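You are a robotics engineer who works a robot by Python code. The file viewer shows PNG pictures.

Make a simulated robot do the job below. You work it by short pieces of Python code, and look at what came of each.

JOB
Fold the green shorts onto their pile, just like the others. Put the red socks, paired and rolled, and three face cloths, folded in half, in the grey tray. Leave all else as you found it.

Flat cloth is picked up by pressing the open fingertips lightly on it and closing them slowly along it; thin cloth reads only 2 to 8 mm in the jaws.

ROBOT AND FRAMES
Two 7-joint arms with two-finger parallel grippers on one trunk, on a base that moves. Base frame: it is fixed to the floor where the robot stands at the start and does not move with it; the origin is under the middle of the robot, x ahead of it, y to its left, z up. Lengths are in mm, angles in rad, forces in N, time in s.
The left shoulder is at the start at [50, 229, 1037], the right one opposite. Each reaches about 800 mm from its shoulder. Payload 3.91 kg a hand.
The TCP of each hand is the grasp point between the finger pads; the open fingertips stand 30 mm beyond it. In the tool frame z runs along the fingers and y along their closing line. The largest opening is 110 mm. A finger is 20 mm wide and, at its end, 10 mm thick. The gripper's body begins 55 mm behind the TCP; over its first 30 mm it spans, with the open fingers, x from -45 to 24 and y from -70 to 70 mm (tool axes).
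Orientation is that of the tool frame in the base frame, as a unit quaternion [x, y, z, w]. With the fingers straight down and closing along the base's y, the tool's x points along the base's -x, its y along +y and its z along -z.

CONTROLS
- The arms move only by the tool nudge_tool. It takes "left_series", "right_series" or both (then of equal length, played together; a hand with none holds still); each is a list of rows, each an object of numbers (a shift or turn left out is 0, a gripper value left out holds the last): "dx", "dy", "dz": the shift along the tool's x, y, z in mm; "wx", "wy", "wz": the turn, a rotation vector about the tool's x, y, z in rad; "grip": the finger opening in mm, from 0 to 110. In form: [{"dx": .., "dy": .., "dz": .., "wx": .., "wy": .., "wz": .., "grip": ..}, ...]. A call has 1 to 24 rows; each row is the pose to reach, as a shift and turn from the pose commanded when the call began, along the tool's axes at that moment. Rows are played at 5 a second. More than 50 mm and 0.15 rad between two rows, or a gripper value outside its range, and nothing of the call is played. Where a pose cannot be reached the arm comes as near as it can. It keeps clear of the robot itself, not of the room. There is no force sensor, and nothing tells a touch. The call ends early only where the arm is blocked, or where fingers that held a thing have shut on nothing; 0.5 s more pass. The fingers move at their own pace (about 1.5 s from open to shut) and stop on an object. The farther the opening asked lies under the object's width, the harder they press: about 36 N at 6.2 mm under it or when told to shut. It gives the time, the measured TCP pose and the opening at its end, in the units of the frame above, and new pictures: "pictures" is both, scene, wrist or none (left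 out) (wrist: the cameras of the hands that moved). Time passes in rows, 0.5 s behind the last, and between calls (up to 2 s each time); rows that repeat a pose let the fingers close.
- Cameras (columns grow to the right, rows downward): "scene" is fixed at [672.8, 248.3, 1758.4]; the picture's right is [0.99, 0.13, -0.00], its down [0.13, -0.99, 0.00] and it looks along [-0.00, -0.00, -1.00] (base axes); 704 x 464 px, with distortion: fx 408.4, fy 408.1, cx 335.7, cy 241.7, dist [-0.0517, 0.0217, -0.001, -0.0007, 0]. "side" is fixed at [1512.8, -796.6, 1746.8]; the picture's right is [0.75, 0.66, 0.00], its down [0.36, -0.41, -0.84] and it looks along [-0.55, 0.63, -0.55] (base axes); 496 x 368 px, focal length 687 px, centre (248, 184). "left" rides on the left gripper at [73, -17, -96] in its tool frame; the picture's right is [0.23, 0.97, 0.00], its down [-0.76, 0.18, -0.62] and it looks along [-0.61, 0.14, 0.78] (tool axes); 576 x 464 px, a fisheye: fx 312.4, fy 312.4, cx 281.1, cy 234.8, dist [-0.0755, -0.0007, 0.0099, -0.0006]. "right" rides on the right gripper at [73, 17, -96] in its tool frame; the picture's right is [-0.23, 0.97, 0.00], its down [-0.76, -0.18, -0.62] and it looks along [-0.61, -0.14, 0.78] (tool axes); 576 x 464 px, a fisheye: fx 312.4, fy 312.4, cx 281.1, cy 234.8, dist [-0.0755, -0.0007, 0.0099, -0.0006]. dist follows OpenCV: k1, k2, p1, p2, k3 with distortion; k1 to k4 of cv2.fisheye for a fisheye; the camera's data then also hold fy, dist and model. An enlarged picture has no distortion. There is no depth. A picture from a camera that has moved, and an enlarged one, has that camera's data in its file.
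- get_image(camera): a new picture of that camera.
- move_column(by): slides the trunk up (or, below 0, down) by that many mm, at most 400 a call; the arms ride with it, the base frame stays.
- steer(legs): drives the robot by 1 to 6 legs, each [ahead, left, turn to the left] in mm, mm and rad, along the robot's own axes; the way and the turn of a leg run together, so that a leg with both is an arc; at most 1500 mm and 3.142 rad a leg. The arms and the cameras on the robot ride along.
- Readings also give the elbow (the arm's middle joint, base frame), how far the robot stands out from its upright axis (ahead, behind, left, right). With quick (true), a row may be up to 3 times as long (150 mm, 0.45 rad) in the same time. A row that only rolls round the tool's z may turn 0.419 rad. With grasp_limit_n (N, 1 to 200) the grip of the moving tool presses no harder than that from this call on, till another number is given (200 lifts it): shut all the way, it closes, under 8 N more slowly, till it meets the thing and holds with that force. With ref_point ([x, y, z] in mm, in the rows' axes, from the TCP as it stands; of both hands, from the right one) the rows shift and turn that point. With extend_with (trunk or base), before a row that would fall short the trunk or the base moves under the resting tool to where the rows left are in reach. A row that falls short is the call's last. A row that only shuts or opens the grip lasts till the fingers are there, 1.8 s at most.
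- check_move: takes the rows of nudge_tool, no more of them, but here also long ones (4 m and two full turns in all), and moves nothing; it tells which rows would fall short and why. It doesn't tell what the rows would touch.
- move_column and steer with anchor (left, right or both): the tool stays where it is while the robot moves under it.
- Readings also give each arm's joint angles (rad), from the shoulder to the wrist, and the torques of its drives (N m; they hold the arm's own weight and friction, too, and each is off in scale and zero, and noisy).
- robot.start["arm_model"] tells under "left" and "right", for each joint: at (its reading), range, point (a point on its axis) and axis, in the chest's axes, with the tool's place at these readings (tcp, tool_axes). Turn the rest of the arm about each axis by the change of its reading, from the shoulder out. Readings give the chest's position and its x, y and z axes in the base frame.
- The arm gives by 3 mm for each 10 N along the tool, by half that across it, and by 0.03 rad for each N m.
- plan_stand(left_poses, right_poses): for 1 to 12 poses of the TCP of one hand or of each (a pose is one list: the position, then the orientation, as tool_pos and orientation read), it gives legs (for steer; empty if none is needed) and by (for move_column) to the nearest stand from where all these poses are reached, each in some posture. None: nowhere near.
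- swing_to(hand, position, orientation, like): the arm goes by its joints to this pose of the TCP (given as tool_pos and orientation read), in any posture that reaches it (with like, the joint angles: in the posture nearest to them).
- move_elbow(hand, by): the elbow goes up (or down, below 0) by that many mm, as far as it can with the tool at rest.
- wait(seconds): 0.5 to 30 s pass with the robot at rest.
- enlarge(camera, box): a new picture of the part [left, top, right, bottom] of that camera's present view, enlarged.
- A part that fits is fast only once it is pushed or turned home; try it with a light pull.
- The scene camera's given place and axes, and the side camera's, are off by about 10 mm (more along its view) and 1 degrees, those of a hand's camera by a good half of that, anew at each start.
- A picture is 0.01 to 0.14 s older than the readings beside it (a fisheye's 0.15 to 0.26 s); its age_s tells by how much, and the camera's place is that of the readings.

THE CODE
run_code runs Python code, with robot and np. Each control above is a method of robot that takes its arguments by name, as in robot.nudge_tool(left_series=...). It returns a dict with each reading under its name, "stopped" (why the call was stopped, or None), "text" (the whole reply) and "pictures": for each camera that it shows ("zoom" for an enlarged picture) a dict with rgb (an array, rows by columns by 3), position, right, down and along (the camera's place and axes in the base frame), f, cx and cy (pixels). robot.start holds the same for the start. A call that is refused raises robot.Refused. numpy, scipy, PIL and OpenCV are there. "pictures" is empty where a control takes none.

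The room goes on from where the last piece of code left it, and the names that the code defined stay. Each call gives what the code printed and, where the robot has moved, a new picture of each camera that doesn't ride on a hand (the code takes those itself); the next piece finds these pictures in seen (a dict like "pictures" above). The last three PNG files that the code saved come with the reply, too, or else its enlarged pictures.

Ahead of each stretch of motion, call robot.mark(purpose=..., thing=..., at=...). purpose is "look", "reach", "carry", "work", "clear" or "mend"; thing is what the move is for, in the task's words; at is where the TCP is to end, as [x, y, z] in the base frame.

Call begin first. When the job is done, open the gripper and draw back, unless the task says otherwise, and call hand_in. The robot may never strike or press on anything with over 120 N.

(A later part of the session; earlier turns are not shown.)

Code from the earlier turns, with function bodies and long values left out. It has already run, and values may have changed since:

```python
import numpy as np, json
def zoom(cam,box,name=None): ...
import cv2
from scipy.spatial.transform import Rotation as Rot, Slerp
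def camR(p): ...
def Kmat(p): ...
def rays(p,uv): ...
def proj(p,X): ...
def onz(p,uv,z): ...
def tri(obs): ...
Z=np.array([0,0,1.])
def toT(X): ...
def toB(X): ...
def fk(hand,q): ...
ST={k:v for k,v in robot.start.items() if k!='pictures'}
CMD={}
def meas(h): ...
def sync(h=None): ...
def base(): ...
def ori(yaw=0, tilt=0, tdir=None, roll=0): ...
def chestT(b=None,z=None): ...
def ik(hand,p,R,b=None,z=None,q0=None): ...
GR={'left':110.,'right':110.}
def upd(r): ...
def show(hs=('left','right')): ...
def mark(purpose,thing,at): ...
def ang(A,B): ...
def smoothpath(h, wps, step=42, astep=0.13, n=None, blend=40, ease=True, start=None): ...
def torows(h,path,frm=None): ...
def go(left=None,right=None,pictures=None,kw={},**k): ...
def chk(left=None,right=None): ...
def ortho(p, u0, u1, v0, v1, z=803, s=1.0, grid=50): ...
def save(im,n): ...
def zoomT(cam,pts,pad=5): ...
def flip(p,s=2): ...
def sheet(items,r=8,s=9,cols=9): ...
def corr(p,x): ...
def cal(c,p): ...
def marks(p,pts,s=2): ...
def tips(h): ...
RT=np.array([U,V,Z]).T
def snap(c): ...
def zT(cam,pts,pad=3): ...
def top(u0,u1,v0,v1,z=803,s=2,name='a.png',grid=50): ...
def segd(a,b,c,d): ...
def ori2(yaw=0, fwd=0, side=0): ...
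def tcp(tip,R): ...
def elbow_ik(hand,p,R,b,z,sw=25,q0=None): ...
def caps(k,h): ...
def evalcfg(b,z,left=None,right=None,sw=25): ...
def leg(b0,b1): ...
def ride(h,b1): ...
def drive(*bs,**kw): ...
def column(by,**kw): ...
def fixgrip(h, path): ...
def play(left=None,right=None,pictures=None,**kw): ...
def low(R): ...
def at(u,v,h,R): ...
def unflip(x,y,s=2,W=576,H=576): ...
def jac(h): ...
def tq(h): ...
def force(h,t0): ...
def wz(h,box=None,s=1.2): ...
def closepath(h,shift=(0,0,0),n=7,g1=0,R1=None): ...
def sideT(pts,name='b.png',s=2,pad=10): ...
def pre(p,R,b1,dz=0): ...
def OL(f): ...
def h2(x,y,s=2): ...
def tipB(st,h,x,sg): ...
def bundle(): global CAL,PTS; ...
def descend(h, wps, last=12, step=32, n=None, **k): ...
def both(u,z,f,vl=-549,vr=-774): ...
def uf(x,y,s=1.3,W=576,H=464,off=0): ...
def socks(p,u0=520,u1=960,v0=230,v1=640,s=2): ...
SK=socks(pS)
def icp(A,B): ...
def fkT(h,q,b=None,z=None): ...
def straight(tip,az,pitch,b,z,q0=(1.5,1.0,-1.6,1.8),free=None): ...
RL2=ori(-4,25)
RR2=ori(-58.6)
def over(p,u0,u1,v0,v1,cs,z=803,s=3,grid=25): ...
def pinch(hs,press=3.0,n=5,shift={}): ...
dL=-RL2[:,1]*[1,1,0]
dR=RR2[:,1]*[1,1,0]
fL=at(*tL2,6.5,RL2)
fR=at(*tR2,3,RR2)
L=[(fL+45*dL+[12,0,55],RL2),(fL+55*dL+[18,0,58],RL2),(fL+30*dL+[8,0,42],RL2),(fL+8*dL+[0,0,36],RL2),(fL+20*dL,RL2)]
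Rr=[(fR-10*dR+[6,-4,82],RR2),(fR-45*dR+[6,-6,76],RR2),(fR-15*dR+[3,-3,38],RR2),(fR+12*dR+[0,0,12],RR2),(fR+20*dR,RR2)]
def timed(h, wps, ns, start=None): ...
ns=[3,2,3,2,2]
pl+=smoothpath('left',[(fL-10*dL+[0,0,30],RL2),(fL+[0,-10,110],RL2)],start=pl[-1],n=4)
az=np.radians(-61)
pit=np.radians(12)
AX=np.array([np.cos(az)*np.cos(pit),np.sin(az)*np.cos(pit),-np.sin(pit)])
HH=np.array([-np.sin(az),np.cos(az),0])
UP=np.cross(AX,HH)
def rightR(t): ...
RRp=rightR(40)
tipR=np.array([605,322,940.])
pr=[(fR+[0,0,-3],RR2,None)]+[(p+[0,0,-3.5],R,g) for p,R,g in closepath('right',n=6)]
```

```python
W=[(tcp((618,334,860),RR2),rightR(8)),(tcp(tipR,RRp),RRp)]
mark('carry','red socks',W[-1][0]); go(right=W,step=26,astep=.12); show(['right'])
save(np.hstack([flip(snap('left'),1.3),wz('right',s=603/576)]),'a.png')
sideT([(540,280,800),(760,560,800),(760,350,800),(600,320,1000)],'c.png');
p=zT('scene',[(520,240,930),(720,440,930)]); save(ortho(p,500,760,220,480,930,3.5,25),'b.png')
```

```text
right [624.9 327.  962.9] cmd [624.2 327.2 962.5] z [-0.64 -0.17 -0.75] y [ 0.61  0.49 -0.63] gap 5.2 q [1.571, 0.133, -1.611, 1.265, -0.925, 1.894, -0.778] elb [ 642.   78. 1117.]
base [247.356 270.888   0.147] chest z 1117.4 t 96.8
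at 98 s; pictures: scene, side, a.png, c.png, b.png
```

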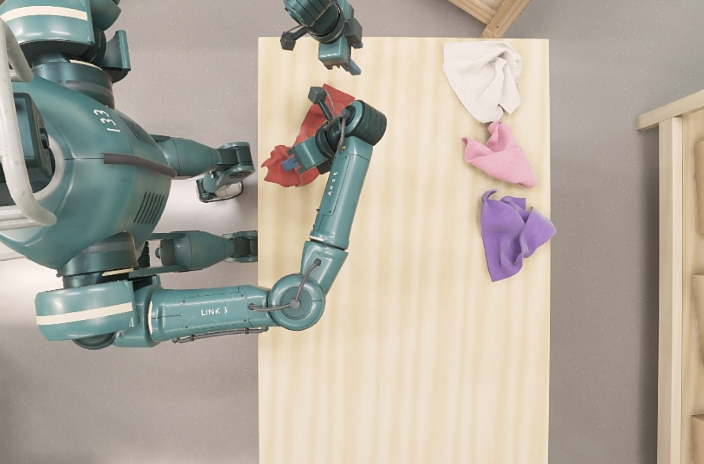

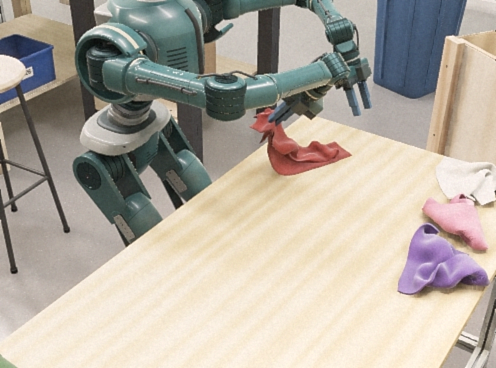

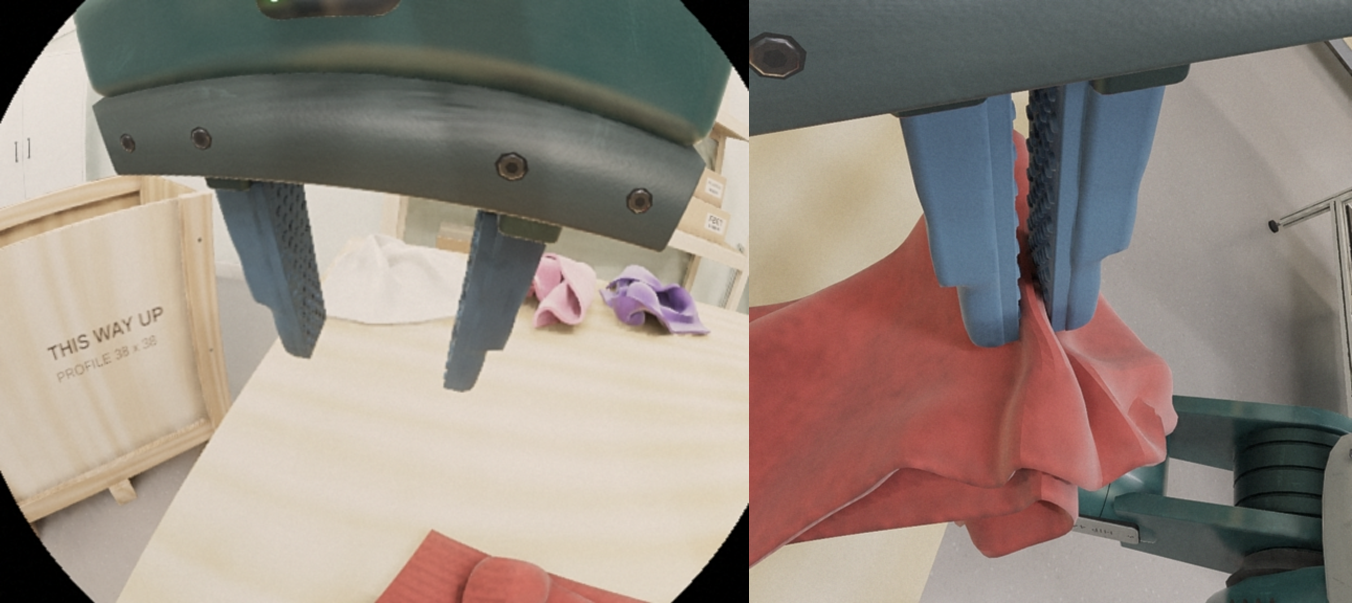

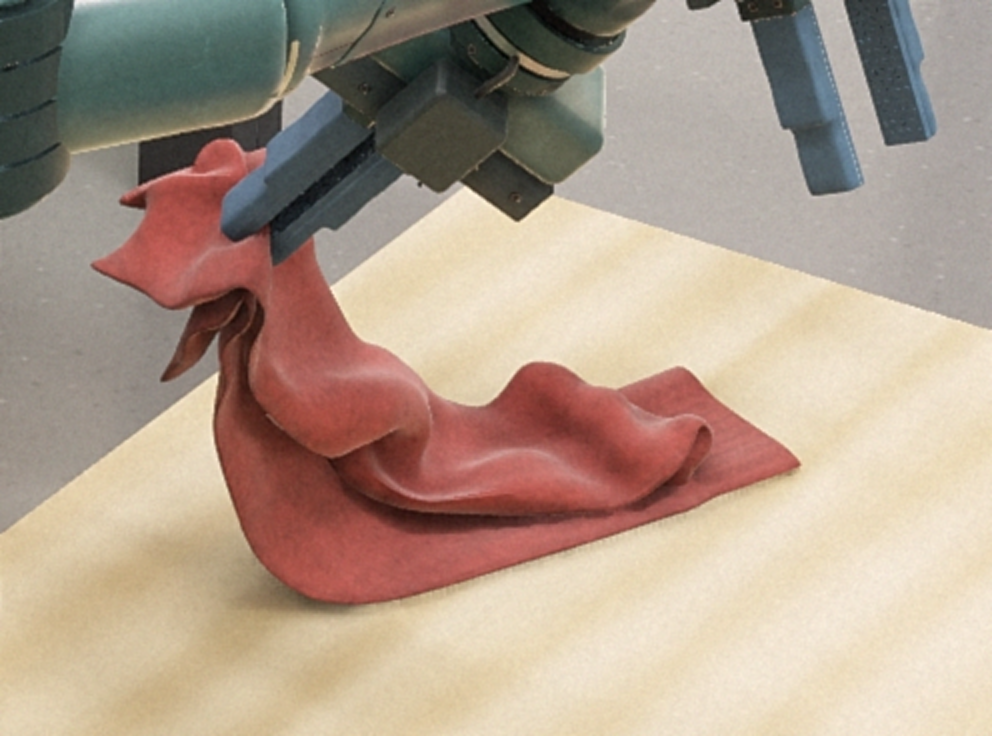

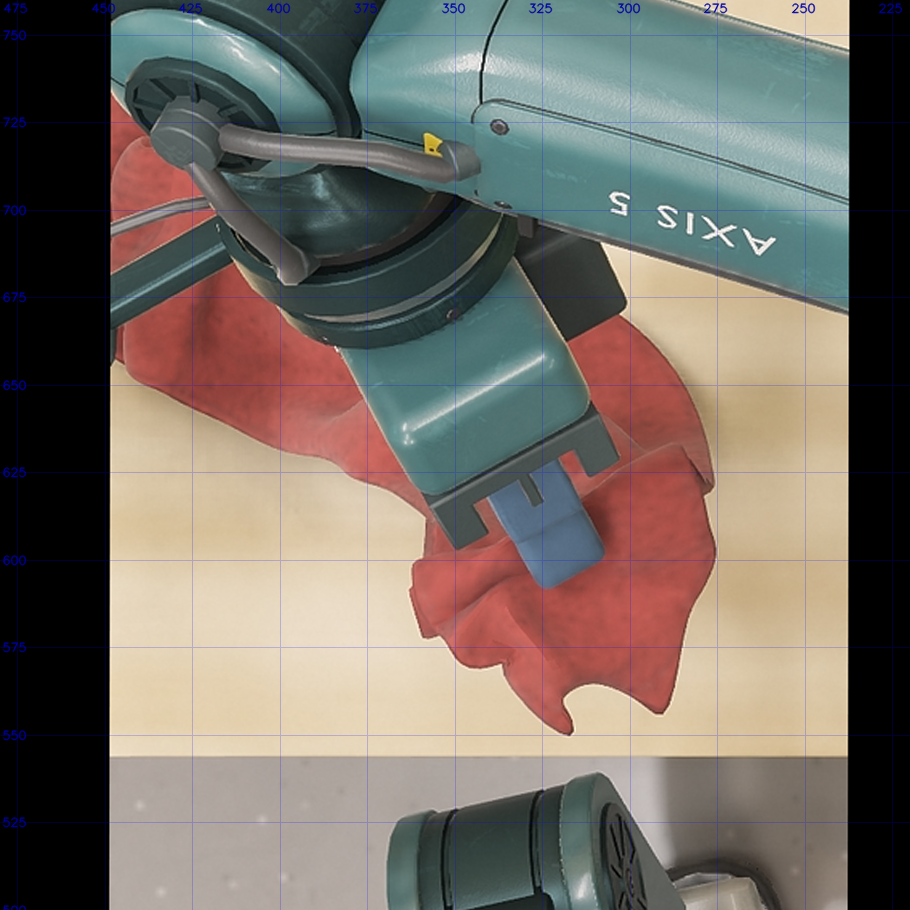

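```python
bb=tuple(base())
for cz in(1117,1177):
    q,t,R,E,roll=straight(np.array((690,290,1080.)),-62,12,bb,cz); print(cz,q.round(2),t.round(),R[:,2].round(3),'elbow',E.round(),'roll',round(roll))
    AX=R[:,2].copy(); HH=np.cross(Z,AX); HH/=np.linalg.norm(HH); UP=np.cross(AX,HH)
    for tt in(-10,0,10):
        RRp=rightR(tt); tipR=t-8*AX-24*RRp[:,2]
        for sw in (20,): evalcfg(tuple(np.round(bb,2).tolist()),cz,None,(tcp(tipR,RRp),RRp),sw)
```

```text
1117 [ 1.91  0.78 -1.93  2.11] [ 691.  291. 1081.] [ 0.425 -0.88  -0.214] elbow [ 452.  741. 1189.] roll -51
(247.36, 270.89, 0.15) 1117 r: L435 e0 body172 q[ 2.2  0.5 -1.8  1.7 -1.   1.4 -0.7] 
(247.36, 270.89, 0.15) 1117 r: L475 e0 body194 q[ 2.2  0.4 -1.8  1.5 -0.9  1.5 -0.8] 
(247.36, 270.89, 0.15) 1117 r: L512 e0 body217 q[ 2.1  0.3 -1.8  1.3 -0.8  1.7 -0.9] 
1177 [ 1.64  0.8  -1.83  2.08] [ 692.  292. 1080.] [ 0.412 -0.888 -0.205] elbow [ 460.  745. 1188.] roll -63
(247.36, 270.89, 0.15) 1177 r: L411 e0 body163 q[ 2.1  0.5 -1.8  1.8 -1.1  1.3 -0.6] 
(247.36, 270.89, 0.15) 1177 r: L452 e0 body184 q[ 2.1  0.4 -1.8  1.6 -1.   1.4 -0.8] 
(247.36, 270.89, 0.15) 1177 r: L492 e0 body206 q[ 2.   0.3 -1.8  1.4 -0.9  1.6 -0.9]
at 98 s; pictures: none, as the robot has not moved
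```

```python
qs,tS,RS,E,roll=straight(np.array((690,290,1080.)),-62,12,bb,1117)
AX=RS[:,2].copy(); HH=np.cross(Z,AX); HH/=np.linalg.norm(HH); UP=np.cross(AX,HH)
RRp=rightR(5); tipR=tS-8*AX-24*RRp[:,2]; print(tipR)
mark('carry','red socks',tcp(tipR,RRp)); go(right=[(tcp(tipR,RRp),RRp)],step=28,astep=.12); show(['right'])
save(np.hstack([flip(snap('left'),1.3),wz('right',s=603/576)]),'a.png')
sideT([(600,280,800),(760,450,800),(760,250,800),(690,300,1130)],'c.png');
```

```text
[ 691.954  294.764 1105.618]
right [ 697.2  290.8 1135.2] cmd [ 697.1  290.2 1134.8] z [-0.17  0.15 -0.97] y [ 0.89  0.45 -0.09] gap 5.0 q [1.972, 0.38, -1.503, 1.393, -1.012, 1.752, -0.756] elb [ 615.   -2. 1234.]
base [247.356 270.888   0.147] chest z 1116.9 t 99.5
at 100 s; pictures: scene, side, a.png, c.png
```

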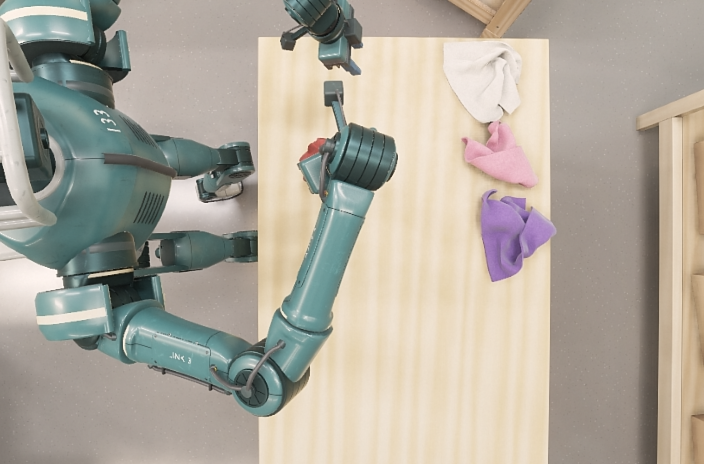

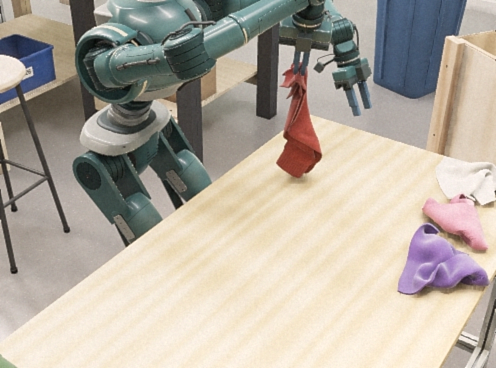

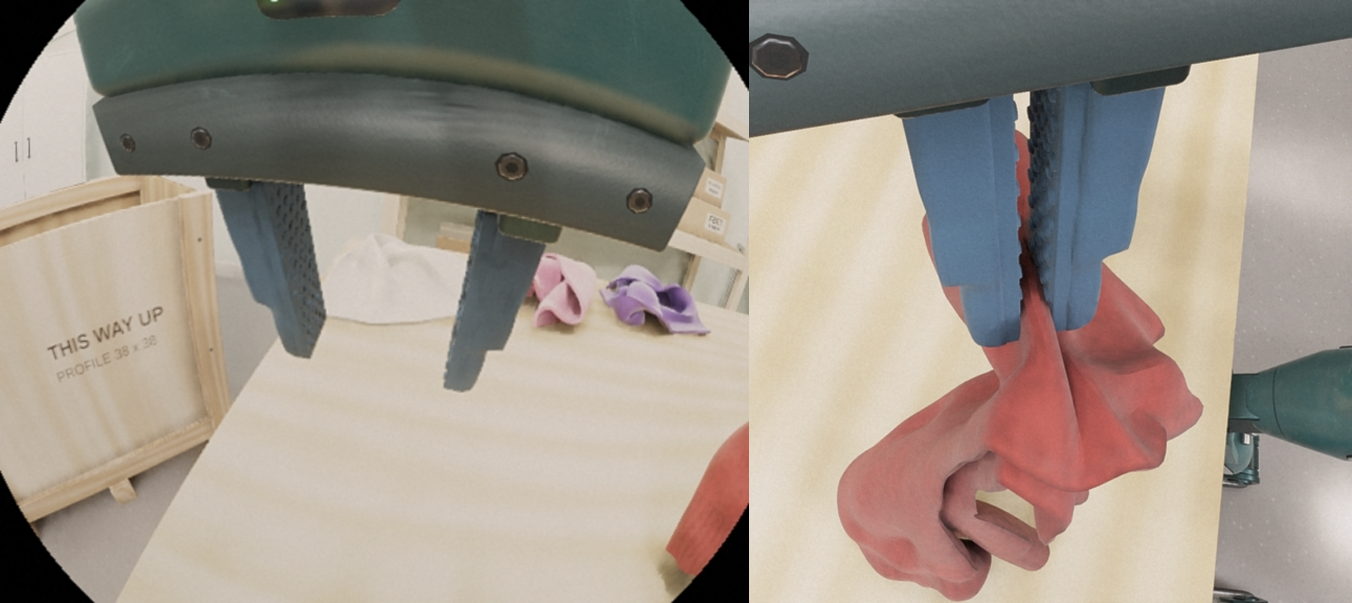

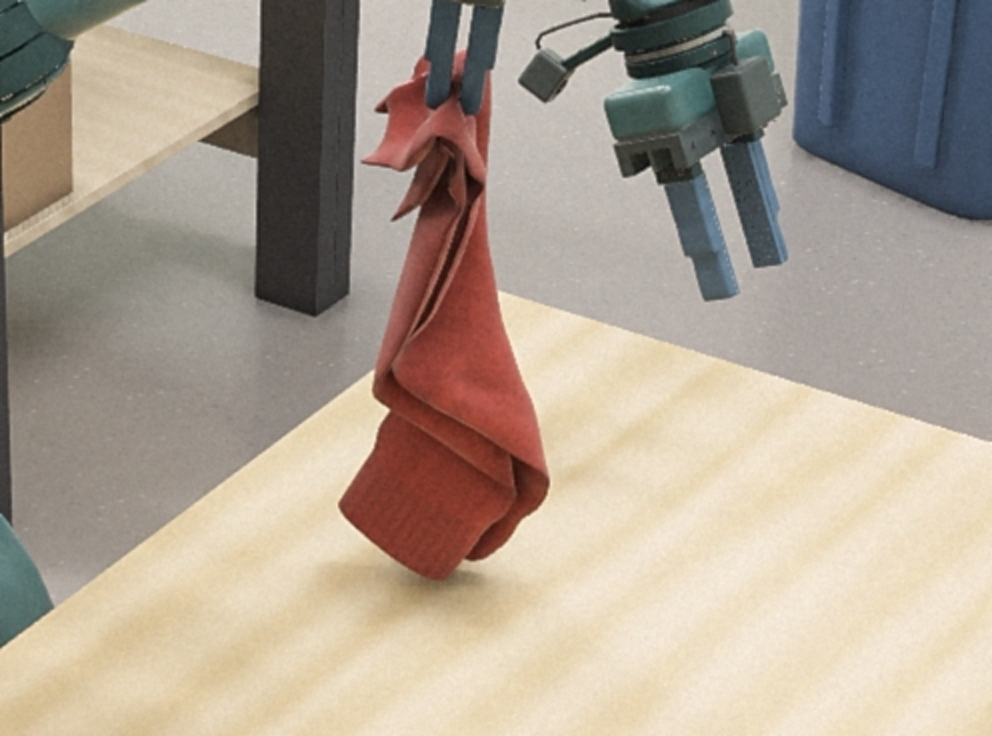

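```python
def leftR(roll,a=None):
    a=AX if a is None else a; h=np.cross(Z,a); h/=np.linalg.norm(h); up=np.cross(a,h)
    x=np.cos(np.radians(roll))*up-np.sin(np.radians(roll))*h; return np.array([x,np.cross(a,x),a]).T
RLc=leftR(-8); tipC=tS-3*HH; ppre=tcp(tipC-85*AX,RLc)
qpre,e,pts=ik('left',ppre,RLc,q0=np.r_[qs,2.5,0,2.5]); print(qpre,e)
q0=np.array(ST['left_joint angles'])
kr=dict(zip(('p','R'),meas('right'))); kr.update(S=fkT('right',ST['right_joint angles'])[2][1],E=toT(ST['right_elbow']),W=kr['p']-190*kr['R'][:,2])
for s in np.linspace(0,1,9):
    p,R,pts=fkT('left',q0+(qpre-q0)*s); k=dict(p=p,R=R,S=pts[1],E=pts[3],W=pts[5]); t=p+30*R[:,2]
    d=min(segd(a,b_,c,d)-r-r2 for a,b_,r in caps(k,'left')+[(p-55*R[:,2],t,35)] for c,d,r2 in caps(kr,'right'))
    print(t.round(),R[:,2].round(2),'to right arm %.0f'%d,'to socks %.0f'%segd(p-55*R[:,2],t,tipR,tipR-[0,0,300]))
```

```text
[ 1.909  1.1   -1.846  2.238  2.534 -0.216  2.431] 0.0
[747. 554. 919.] [ 0.42 -0.03 -0.91] to right arm 170 to socks 262
[730. 514. 927.] [ 0.4  -0.21 -0.89] to right arm 170 to socks 223
[713. 477. 941.] [ 0.37 -0.38 -0.85] to right arm 163 to socks 183
[696. 443. 962.] [ 0.35 -0.53 -0.77] to right arm 146 to socks 149
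[680. 415. 987.] [ 0.33 -0.66 -0.68] to right arm 133 to socks 121
[ 668.  393. 1015.] [ 0.33 -0.76 -0.56] to right arm 120 to socks 101
[ 659.  377. 1044.] [ 0.34 -0.83 -0.44] to right arm 103 to socks 89
[ 654.  368. 1073.] [ 0.37 -0.87 -0.32] to right arm 86 to socks 83
[ 652.  365. 1099.] [ 0.43 -0.88 -0.21] to right arm 65 to socks 81
at 100 s; pictures: none, as the robot has not moved
```

```python
def swing(h,p,R,like=None):
    a=dict(hand=h,position=[float(x) for x in toB(p)],orientation=[float(x) for x in Rot.from_matrix(RT@R).as_quat()])
    if like is not None: a['like']=[float(x) for x in like]
    t0=ST['t']; r=upd(robot.swing_to(**a)); CMD[h]=(np.array(p,float),R)
    if r.get('stopped'): sync(h)
    return r
mark('reach','red socks',ppre); r=swing('left',ppre,RLc,qpre); show()
save(np.hstack([flip(snap('left'),1.3),flip(snap('right'),1.3)]),'a.png')
sideT([(600,280,900),(760,450,900),(760,250,900),(690,300,1160)],'c.png');
```

```text
left [ 640.2  392.1 1105. ] cmd [ 639.7  391.3 1105.1] z [ 0.43 -0.88 -0.21] y [-0.88 -0.46  0.14] gap 45.8 q [1.859, 1.108, -1.789, 2.236, 2.47, -0.23, 2.489] elb [ 371.  793. 1156.]
right [ 697.1  290.4 1135. ] cmd [ 697.1  290.2 1134.8] z [-0.17  0.16 -0.97] y [ 0.89  0.45 -0.08] gap 5.0 q [1.972, 0.384, -1.499, 1.4, -1.016, 1.747, -0.756] elb [ 615.   -3. 1233.]
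base [247.356 270.888   0.147] chest z 1116.6 t 102.9
at 104 s; pictures: scene, side, a.png, c.png
```

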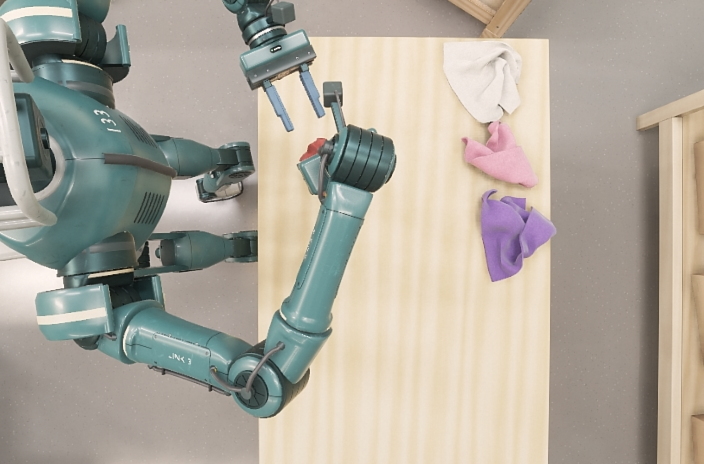

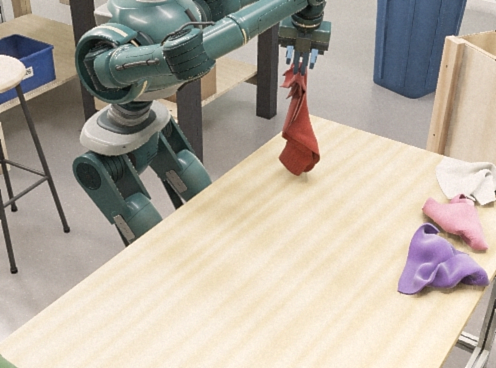

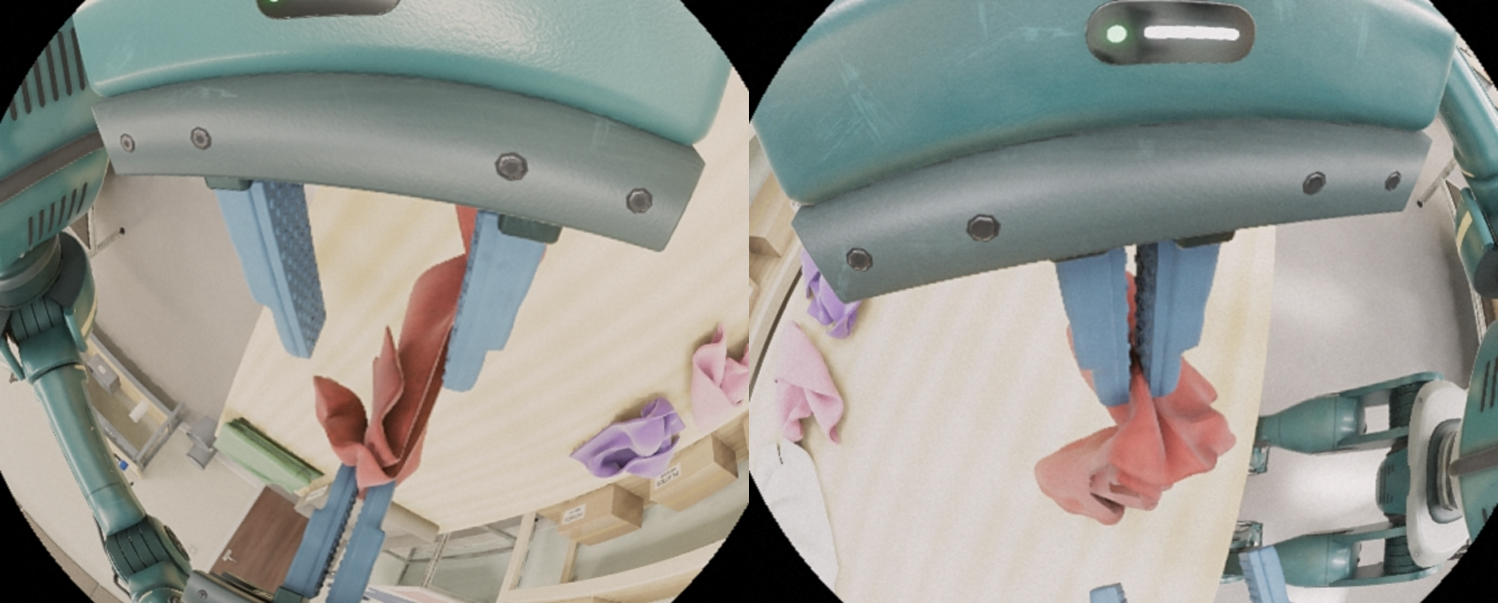

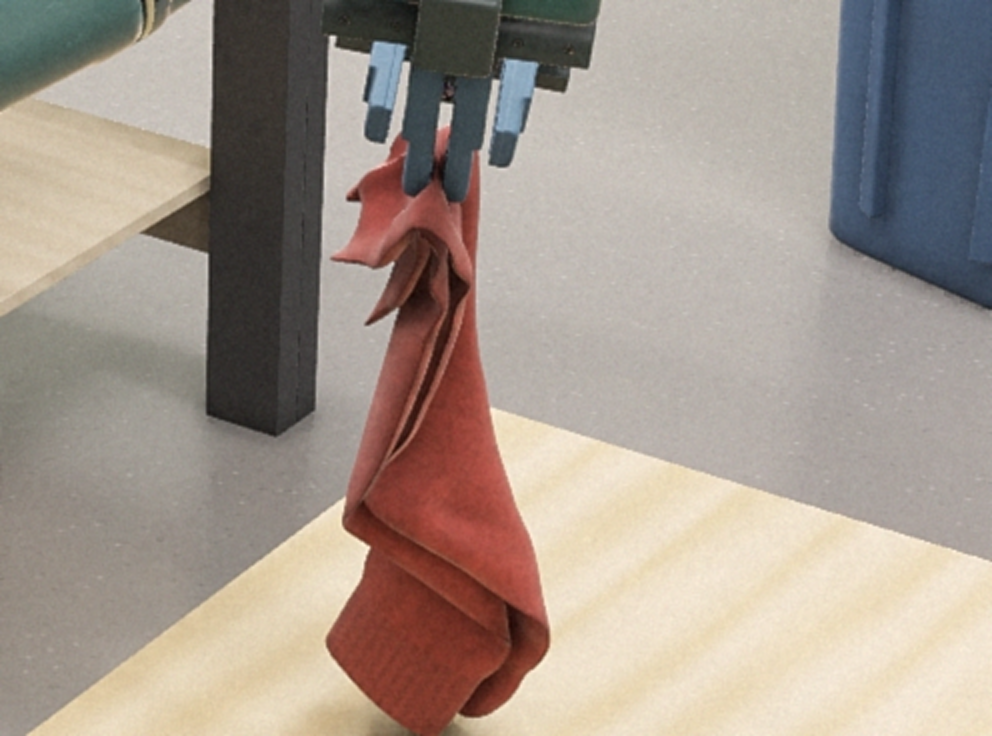

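```python
pC=tcp(tipC-2*HH,RLc)
mark('reach','red socks',pC)
play(left=timed('left',[(ppre+22*AX-2*HH,RLc,78),(pC,RLc,78)],[2,4])); show(['left'])
tp=np.vstack([tips('right')])
a=zT('left',[tipC+x*HH+y*UP+z*AX for x in(-50,50) for y in(-30,50) for z in(-50,20)]); 
save(np.hstack([marks(a,tp,1.2),wz('right')]),'a.png')
sideT([(620,280,1000),(760,350,1000),(690,300,1140)],'c.png');
```

```text
left [ 673.9  316.  1086.8] cmd [ 674.   315.6 1087. ] z [ 0.42 -0.88 -0.21] y [-0.88 -0.45  0.14] gap 77.8 q [1.916, 0.78, -1.93, 2.126, 2.435, 0.012, 2.574] elb [ 451.  741. 1189.]
base [247.356 270.888   0.147] chest z 1116.6 t 105.4
at 105 s; pictures: scene, side, a.png, c.png
```

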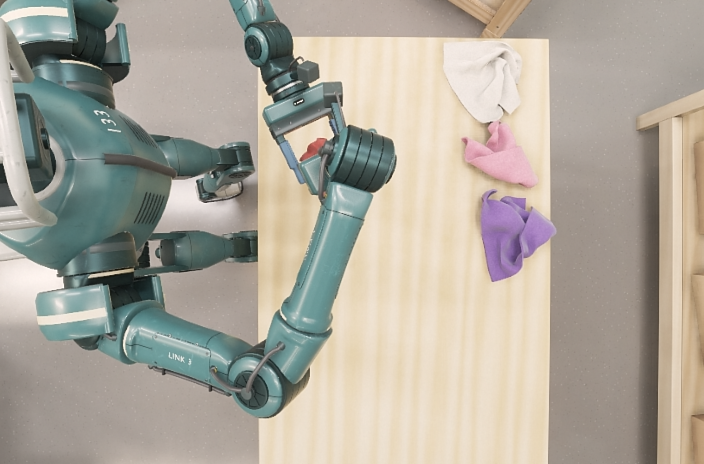

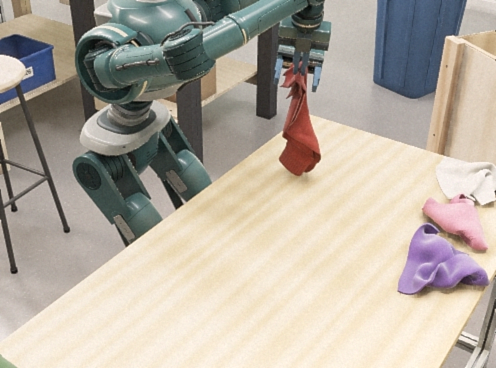

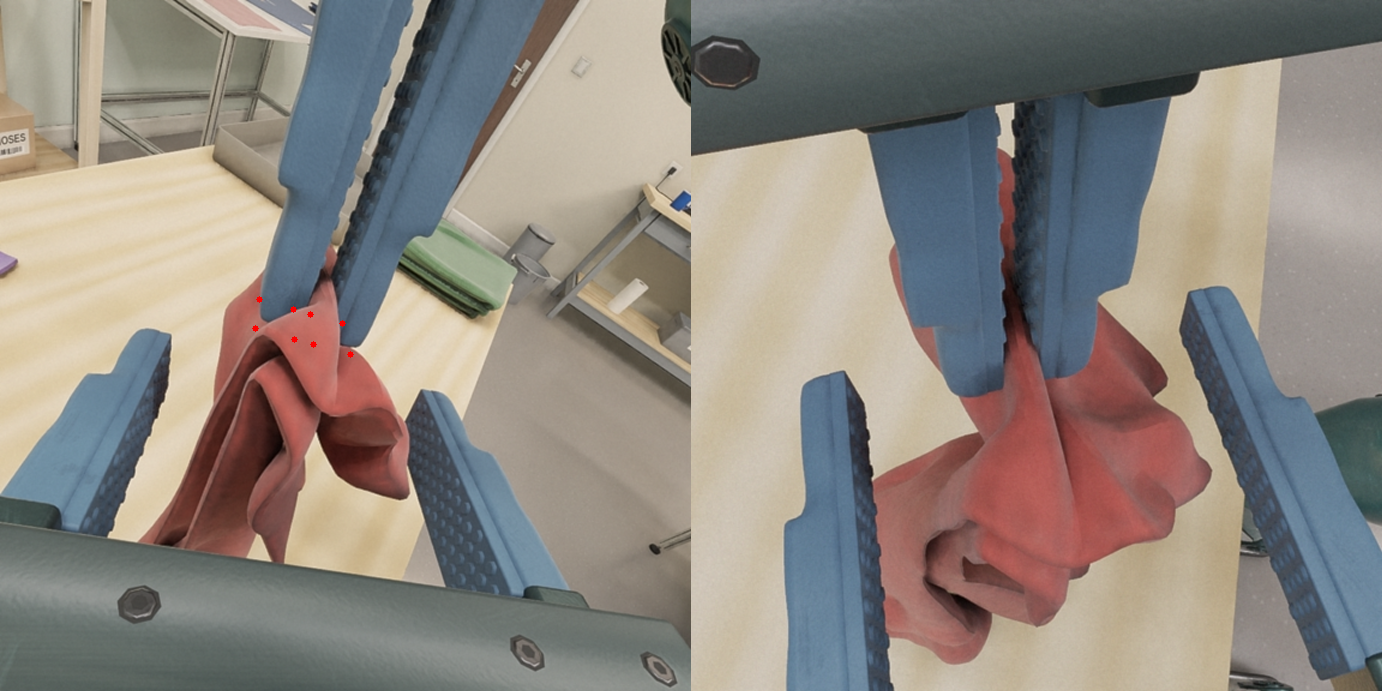

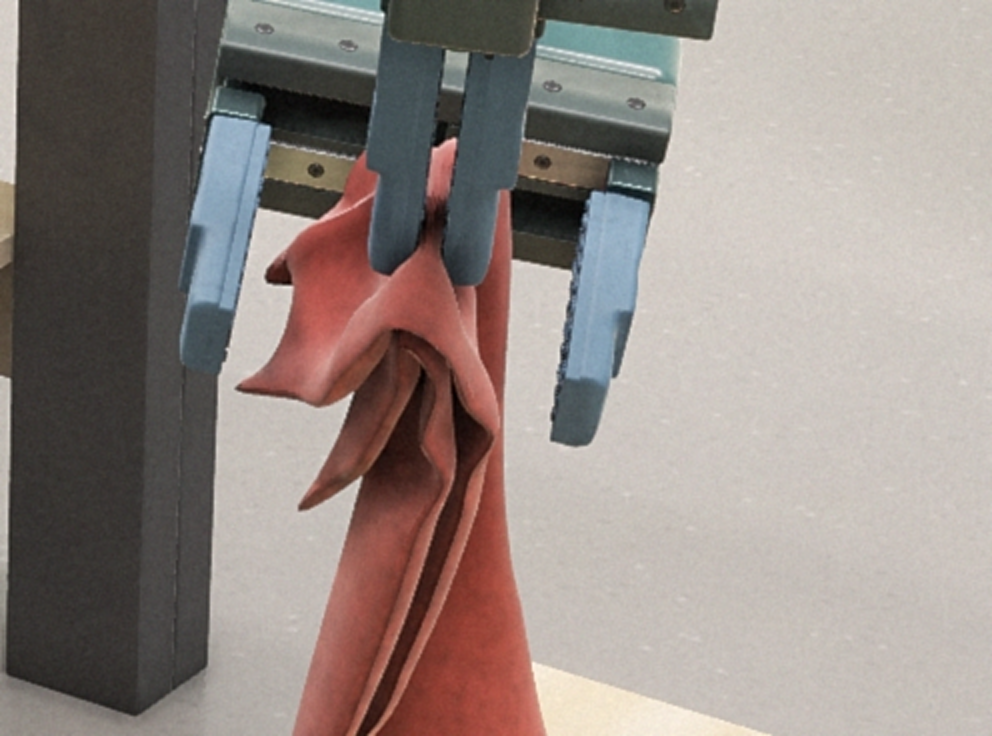

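```python
mark('reach','red socks',pC+4*UP)
pl=[(pC+4*UP+2*HH*k/5,RLc,g) for k,g in zip((1,2,3,4,5),(64,50,36,22,0))]+[(pC+4*UP+2*HH,RLc,None)]*2
play(left=pl); show(['left'])
if ST['left_finger_gap']>3:
    pR=CMD['right'][0]
    pr=[(pR,RRp,22.),(pR+10*UP,RRp,None)]+timed('right',[(pR+50*UP+25*AX,RRp,40),(pR+40*UP+120*AX,RRp,80)],[2,4],start=(pR+10*UP,RRp,22.))
    mark('clear','red socks',pr[-1][0]); play(right=pr); show()
save(np.hstack([wz('left')[::-1,::-1],flip(snap('right'),691/464)[:691]]),'a.png')
sideT([(620,280,850),(760,350,850),(690,300,1140)],'c.png');
```

```text
left [ 676.8  316.  1090.1] cmd [ 676.2  315.7 1090.9] z [ 0.43 -0.88 -0.22] y [-0.88 -0.46  0.13] gap 8.0 q [1.941, 0.771, -1.941, 2.115, 2.443, 0.005, 2.581] elb [ 451.  739. 1195.]
base [247.356 270.888   0.147] chest z 1116.6 t 108.9
left [ 676.4  315.8 1090.3] cmd [ 676.2  315.7 1090.9] z [ 0.42 -0.88 -0.22] y [-0.88 -0.46  0.13] gap 7.8 q [1.937, 0.771, -1.939, 2.117, 2.442, 0.005, 2.58] elb [ 451.  739. 1195.]
right [ 752.3  177.9 1147.9] cmd [ 751.8  176.9 1148.2] z [-0.17  0.15 -0.97] y [ 0.89  0.45 -0.09] gap 80.5 q [1.986, 0.581, -1.536, 1.293, -1.051, 1.892, -1.033] elb [ 600.  -63. 1227.]
base [247.356 270.888   0.147] chest z 1117.3 t 111.3
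at 112 s; pictures: scene, side, a.png, c.png
```

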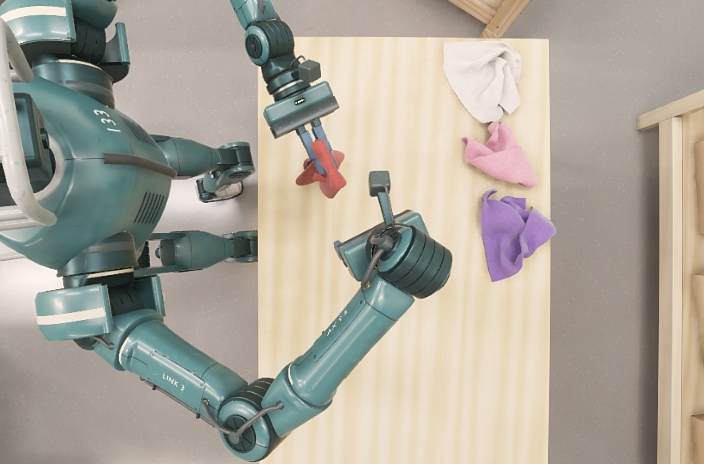

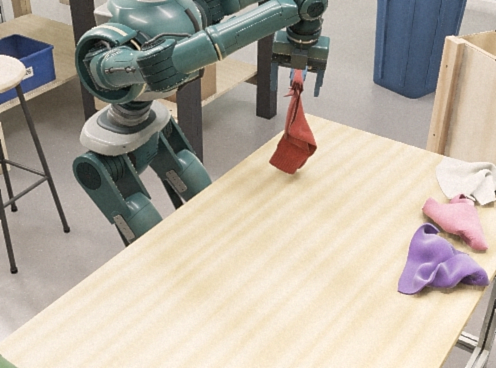

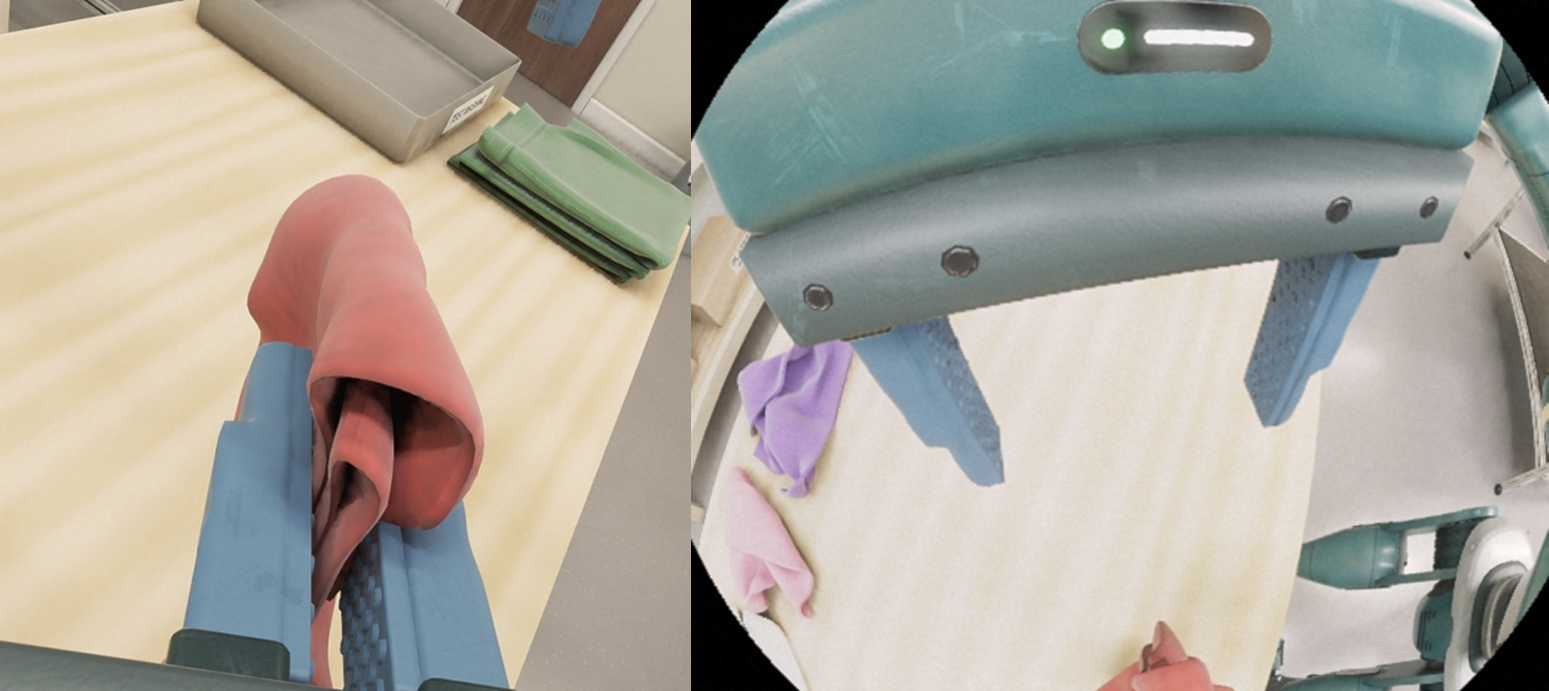

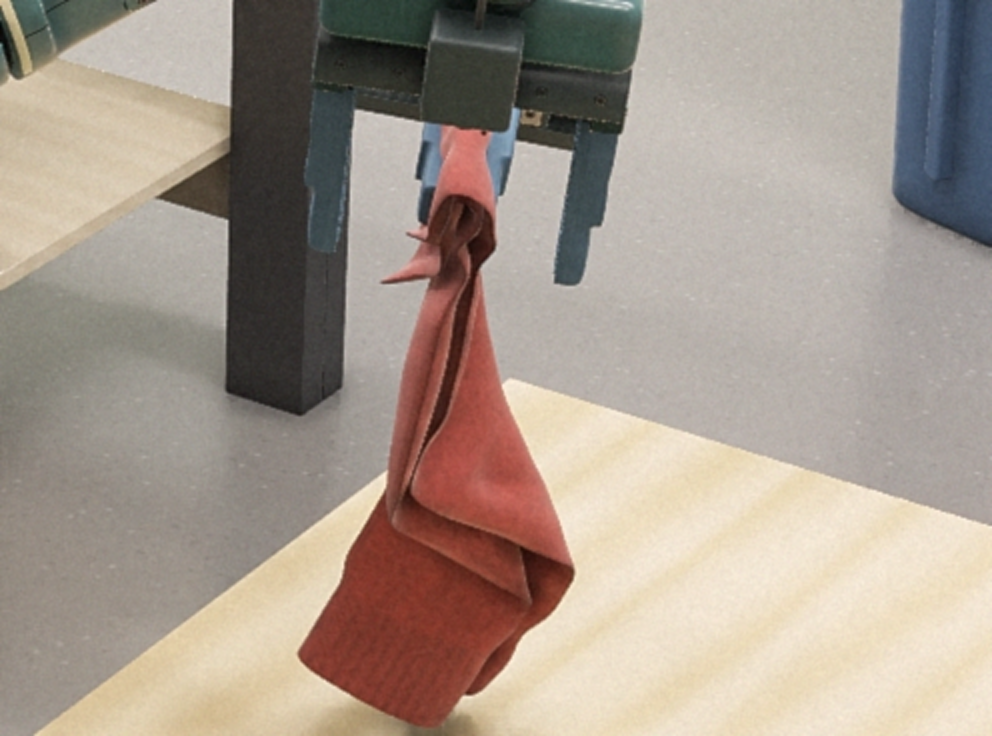

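```python
r=robot.check_move(left_series=[dict(wz=.42*k) for k in range(1,25)]); print(r['text'])
print(ST['left_joint angles'])
```

```text
Traceback (most recent call last):
  File "code58", line 2, in <module>
    r=robot.check_move(left_series=[dict(wz=.42*k) for k in range(1,25)]); print(r['text'])
Refused: 7.14 is not a number from -6.98132 to 6.98132
at 112 s; pictures: none, as the robot has not moved
```

```python
wrap=lambda a:(a+np.pi)%(2*np.pi)-np.pi
r=robot.check_move(left_series=[dict(wz=wrap(.415*k)) for k in range(1,25)]); print(r['text'])
```

```text
left hand would fall short: row 8, 9, 10, 11, 12, 13, 23, 24 (row 8: joint 5, 7 at its end (1 is at the shoulder); short by 2.0 mm and 2.094 rad; another posture of the arm reaches the last pose; with extend_with the robot looks for a place from which the rows are in reach)
at 112 s; pictures: scene, side
```

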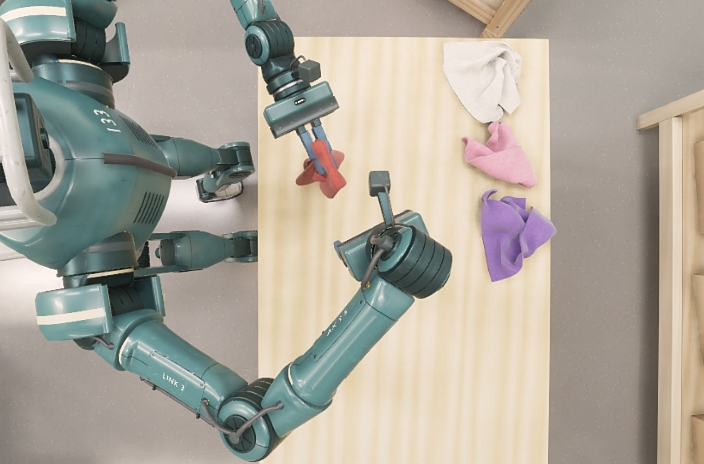

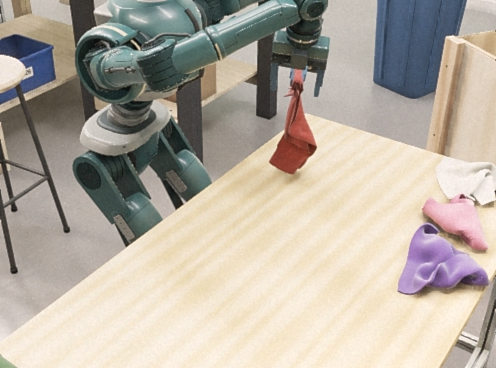

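```python
r=robot.check_move(left_series=[dict(wz=.415*k) for k in range(1,17)]); print(r['text'])
```

```text
every row is in reach
at 112 s; pictures: scene, side
```

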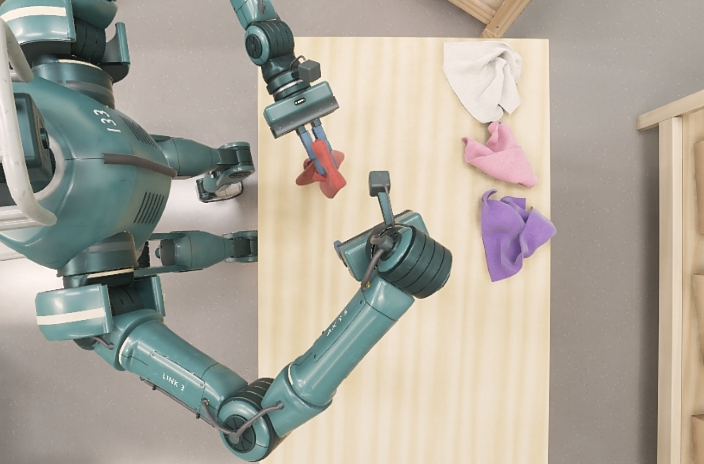

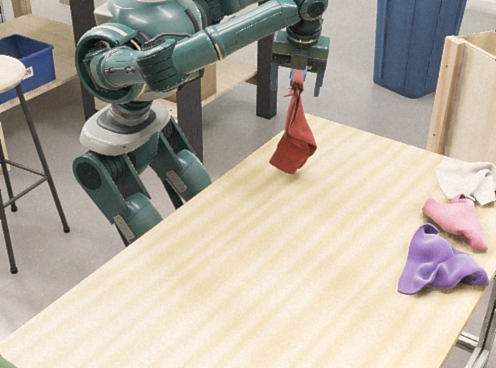

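```python
def spin(h,a,n):
    w=np.ones(n); w[0]=w[-1]=.55; s=np.cumsum(w)/w.sum()*a
    r=upd(robot.nudge_tool(**{h+'_series':[dict(wz=round(float(x),4)) for x in s]}))
    CMD[h]=(CMD[h][0],CMD[h][1]@Rot.from_euler('z',a).as_matrix())
    if r.get('stopped'): print(r['text'][:600]); sync(h)
def rollview():
    t=meas('left')[0]+30*meas('left')[1][:,2]
    p=zT('scene',[t+[x,y,0] for x in(-70,70) for y in(-80,80)]); save(ortho(p,t[0]-90,t[0]+90,t[1]-100,t[1]+100,t[2],4,25),'b.png')
    sideT([t+[-70,0,-260],t+[70,0,-260],t+[0,0,60]],'c.png')
    a=zT('left',[t+meas('left')[1]@np.array([x,y,z]) for x in(-45,45) for y in(-50,50) for z in(-50,30)])
    save(cv2.resize(a['rgb'],None,fx=1.4,fy=1.4,interpolation=cv2.INTER_CUBIC),'a.png')
mark('work','red socks',CMD['left'][0]); spin('left',4.2,14); show(['left']); rollview()
```

```text
left [ 675.9  316.1 1090.6] cmd [ 676.2  315.7 1090.9] z [ 0.43 -0.88 -0.21] y [0.62 0.12 0.77] gap 7.5 q [2.187, 0.665, -2.238, 2.121, 1.672, 0.234, -0.728] elb [ 447.  714. 1254.]
base [247.356 270.888   0.147] chest z 1117.9 t 114.9
at 116 s; pictures: scene, side, b.png, c.png, a.png
```

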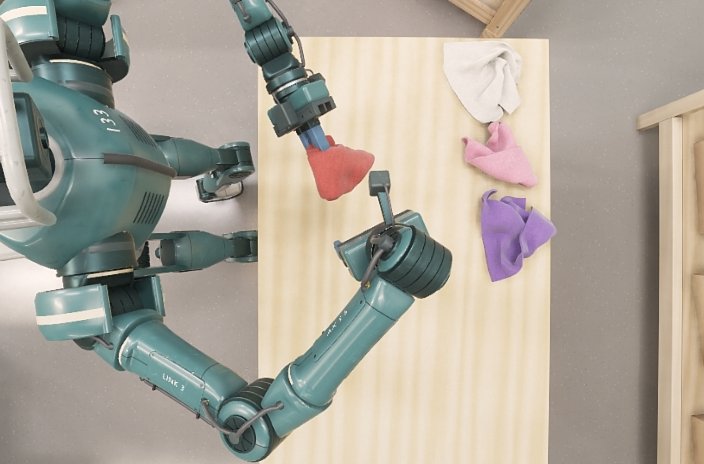

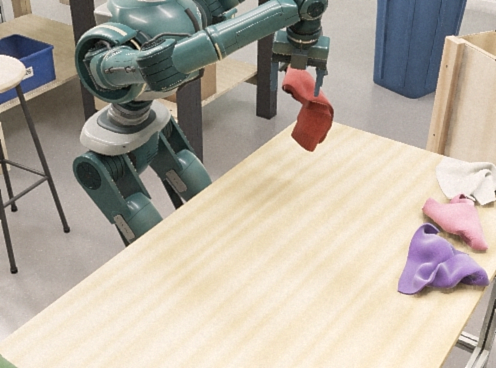

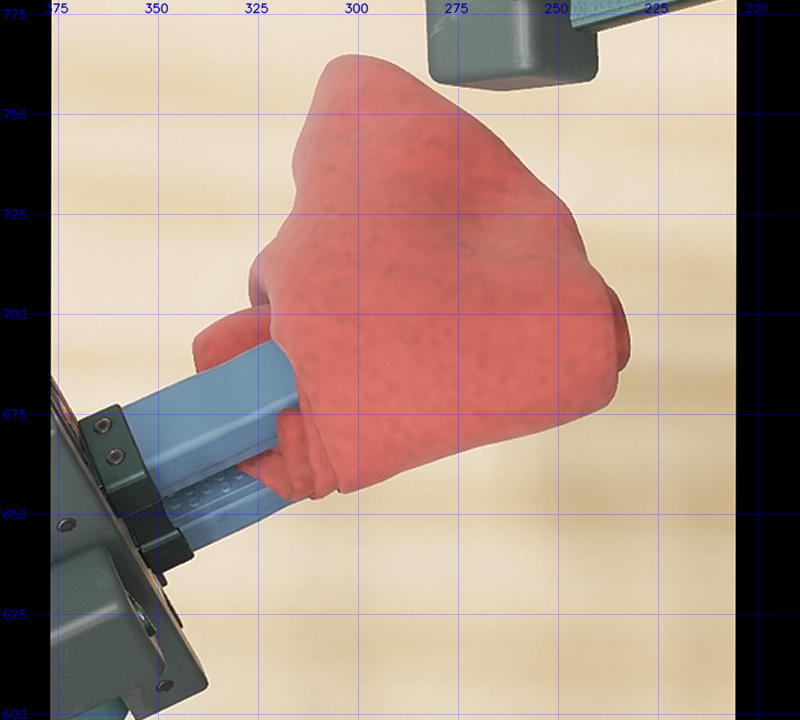

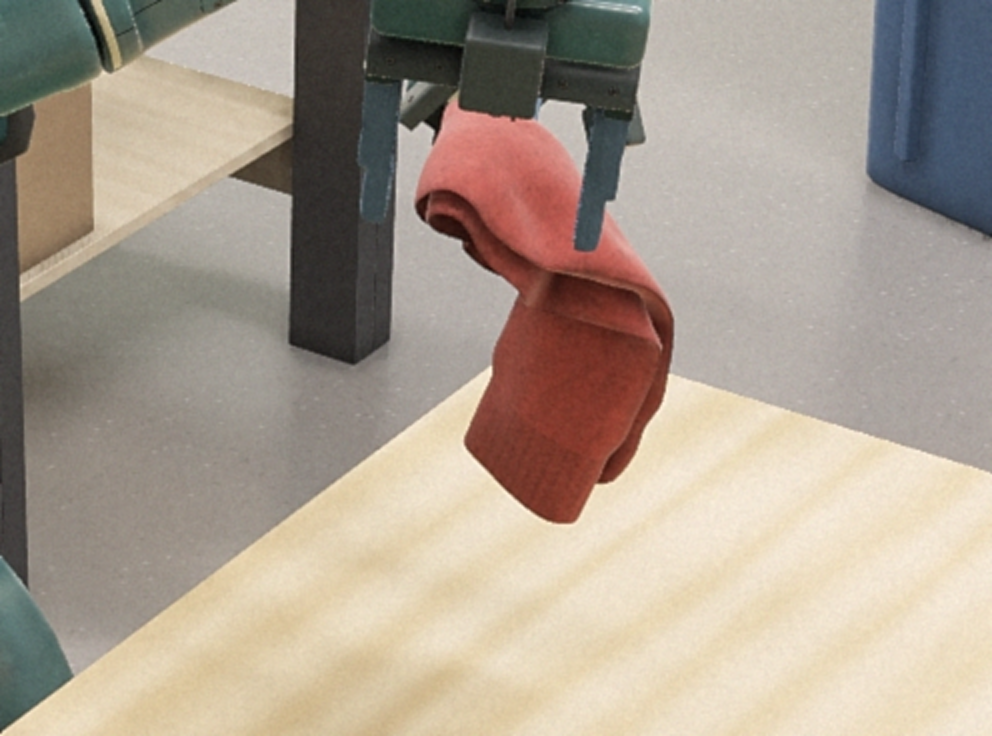

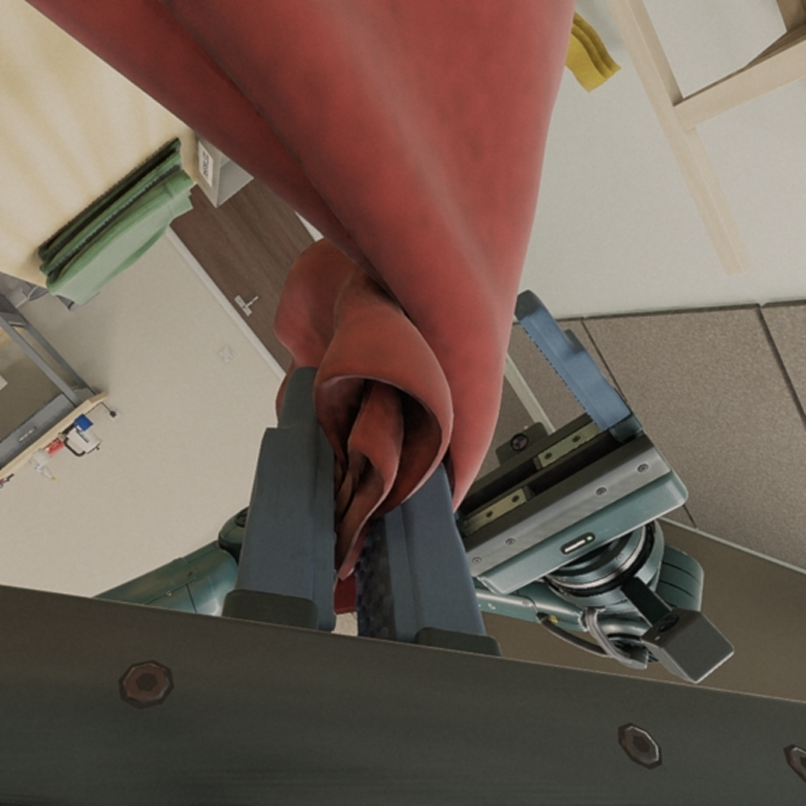

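```python
QA=[1.937,0.771,-1.939,2.117]
def wind(q5,q7,qa=None):
    q=np.r_[QA if qa is None else qa,q5,0,q7]; p,R,_=fkT('left',q); mark('work','red socks',p); return swing('left',p,R,q)
wind(0.,-1.4); show(['left']); rollview()
```

```text
left [ 675.6  315.9 1089.4] cmd [ 675.4  315.4 1090. ] z [ 0.42 -0.88 -0.22] y [-0.9  -0.43 -0.  ] gap 7.5 q [1.936, 0.773, -1.939, 2.119, 0.188, -0.002, -1.59] elb [ 451.  739. 1195.]
base [247.356 270.888   0.147] chest z 1117.7 t 119.0
at 120 s; pictures: scene, side, b.png, c.png, a.png
```

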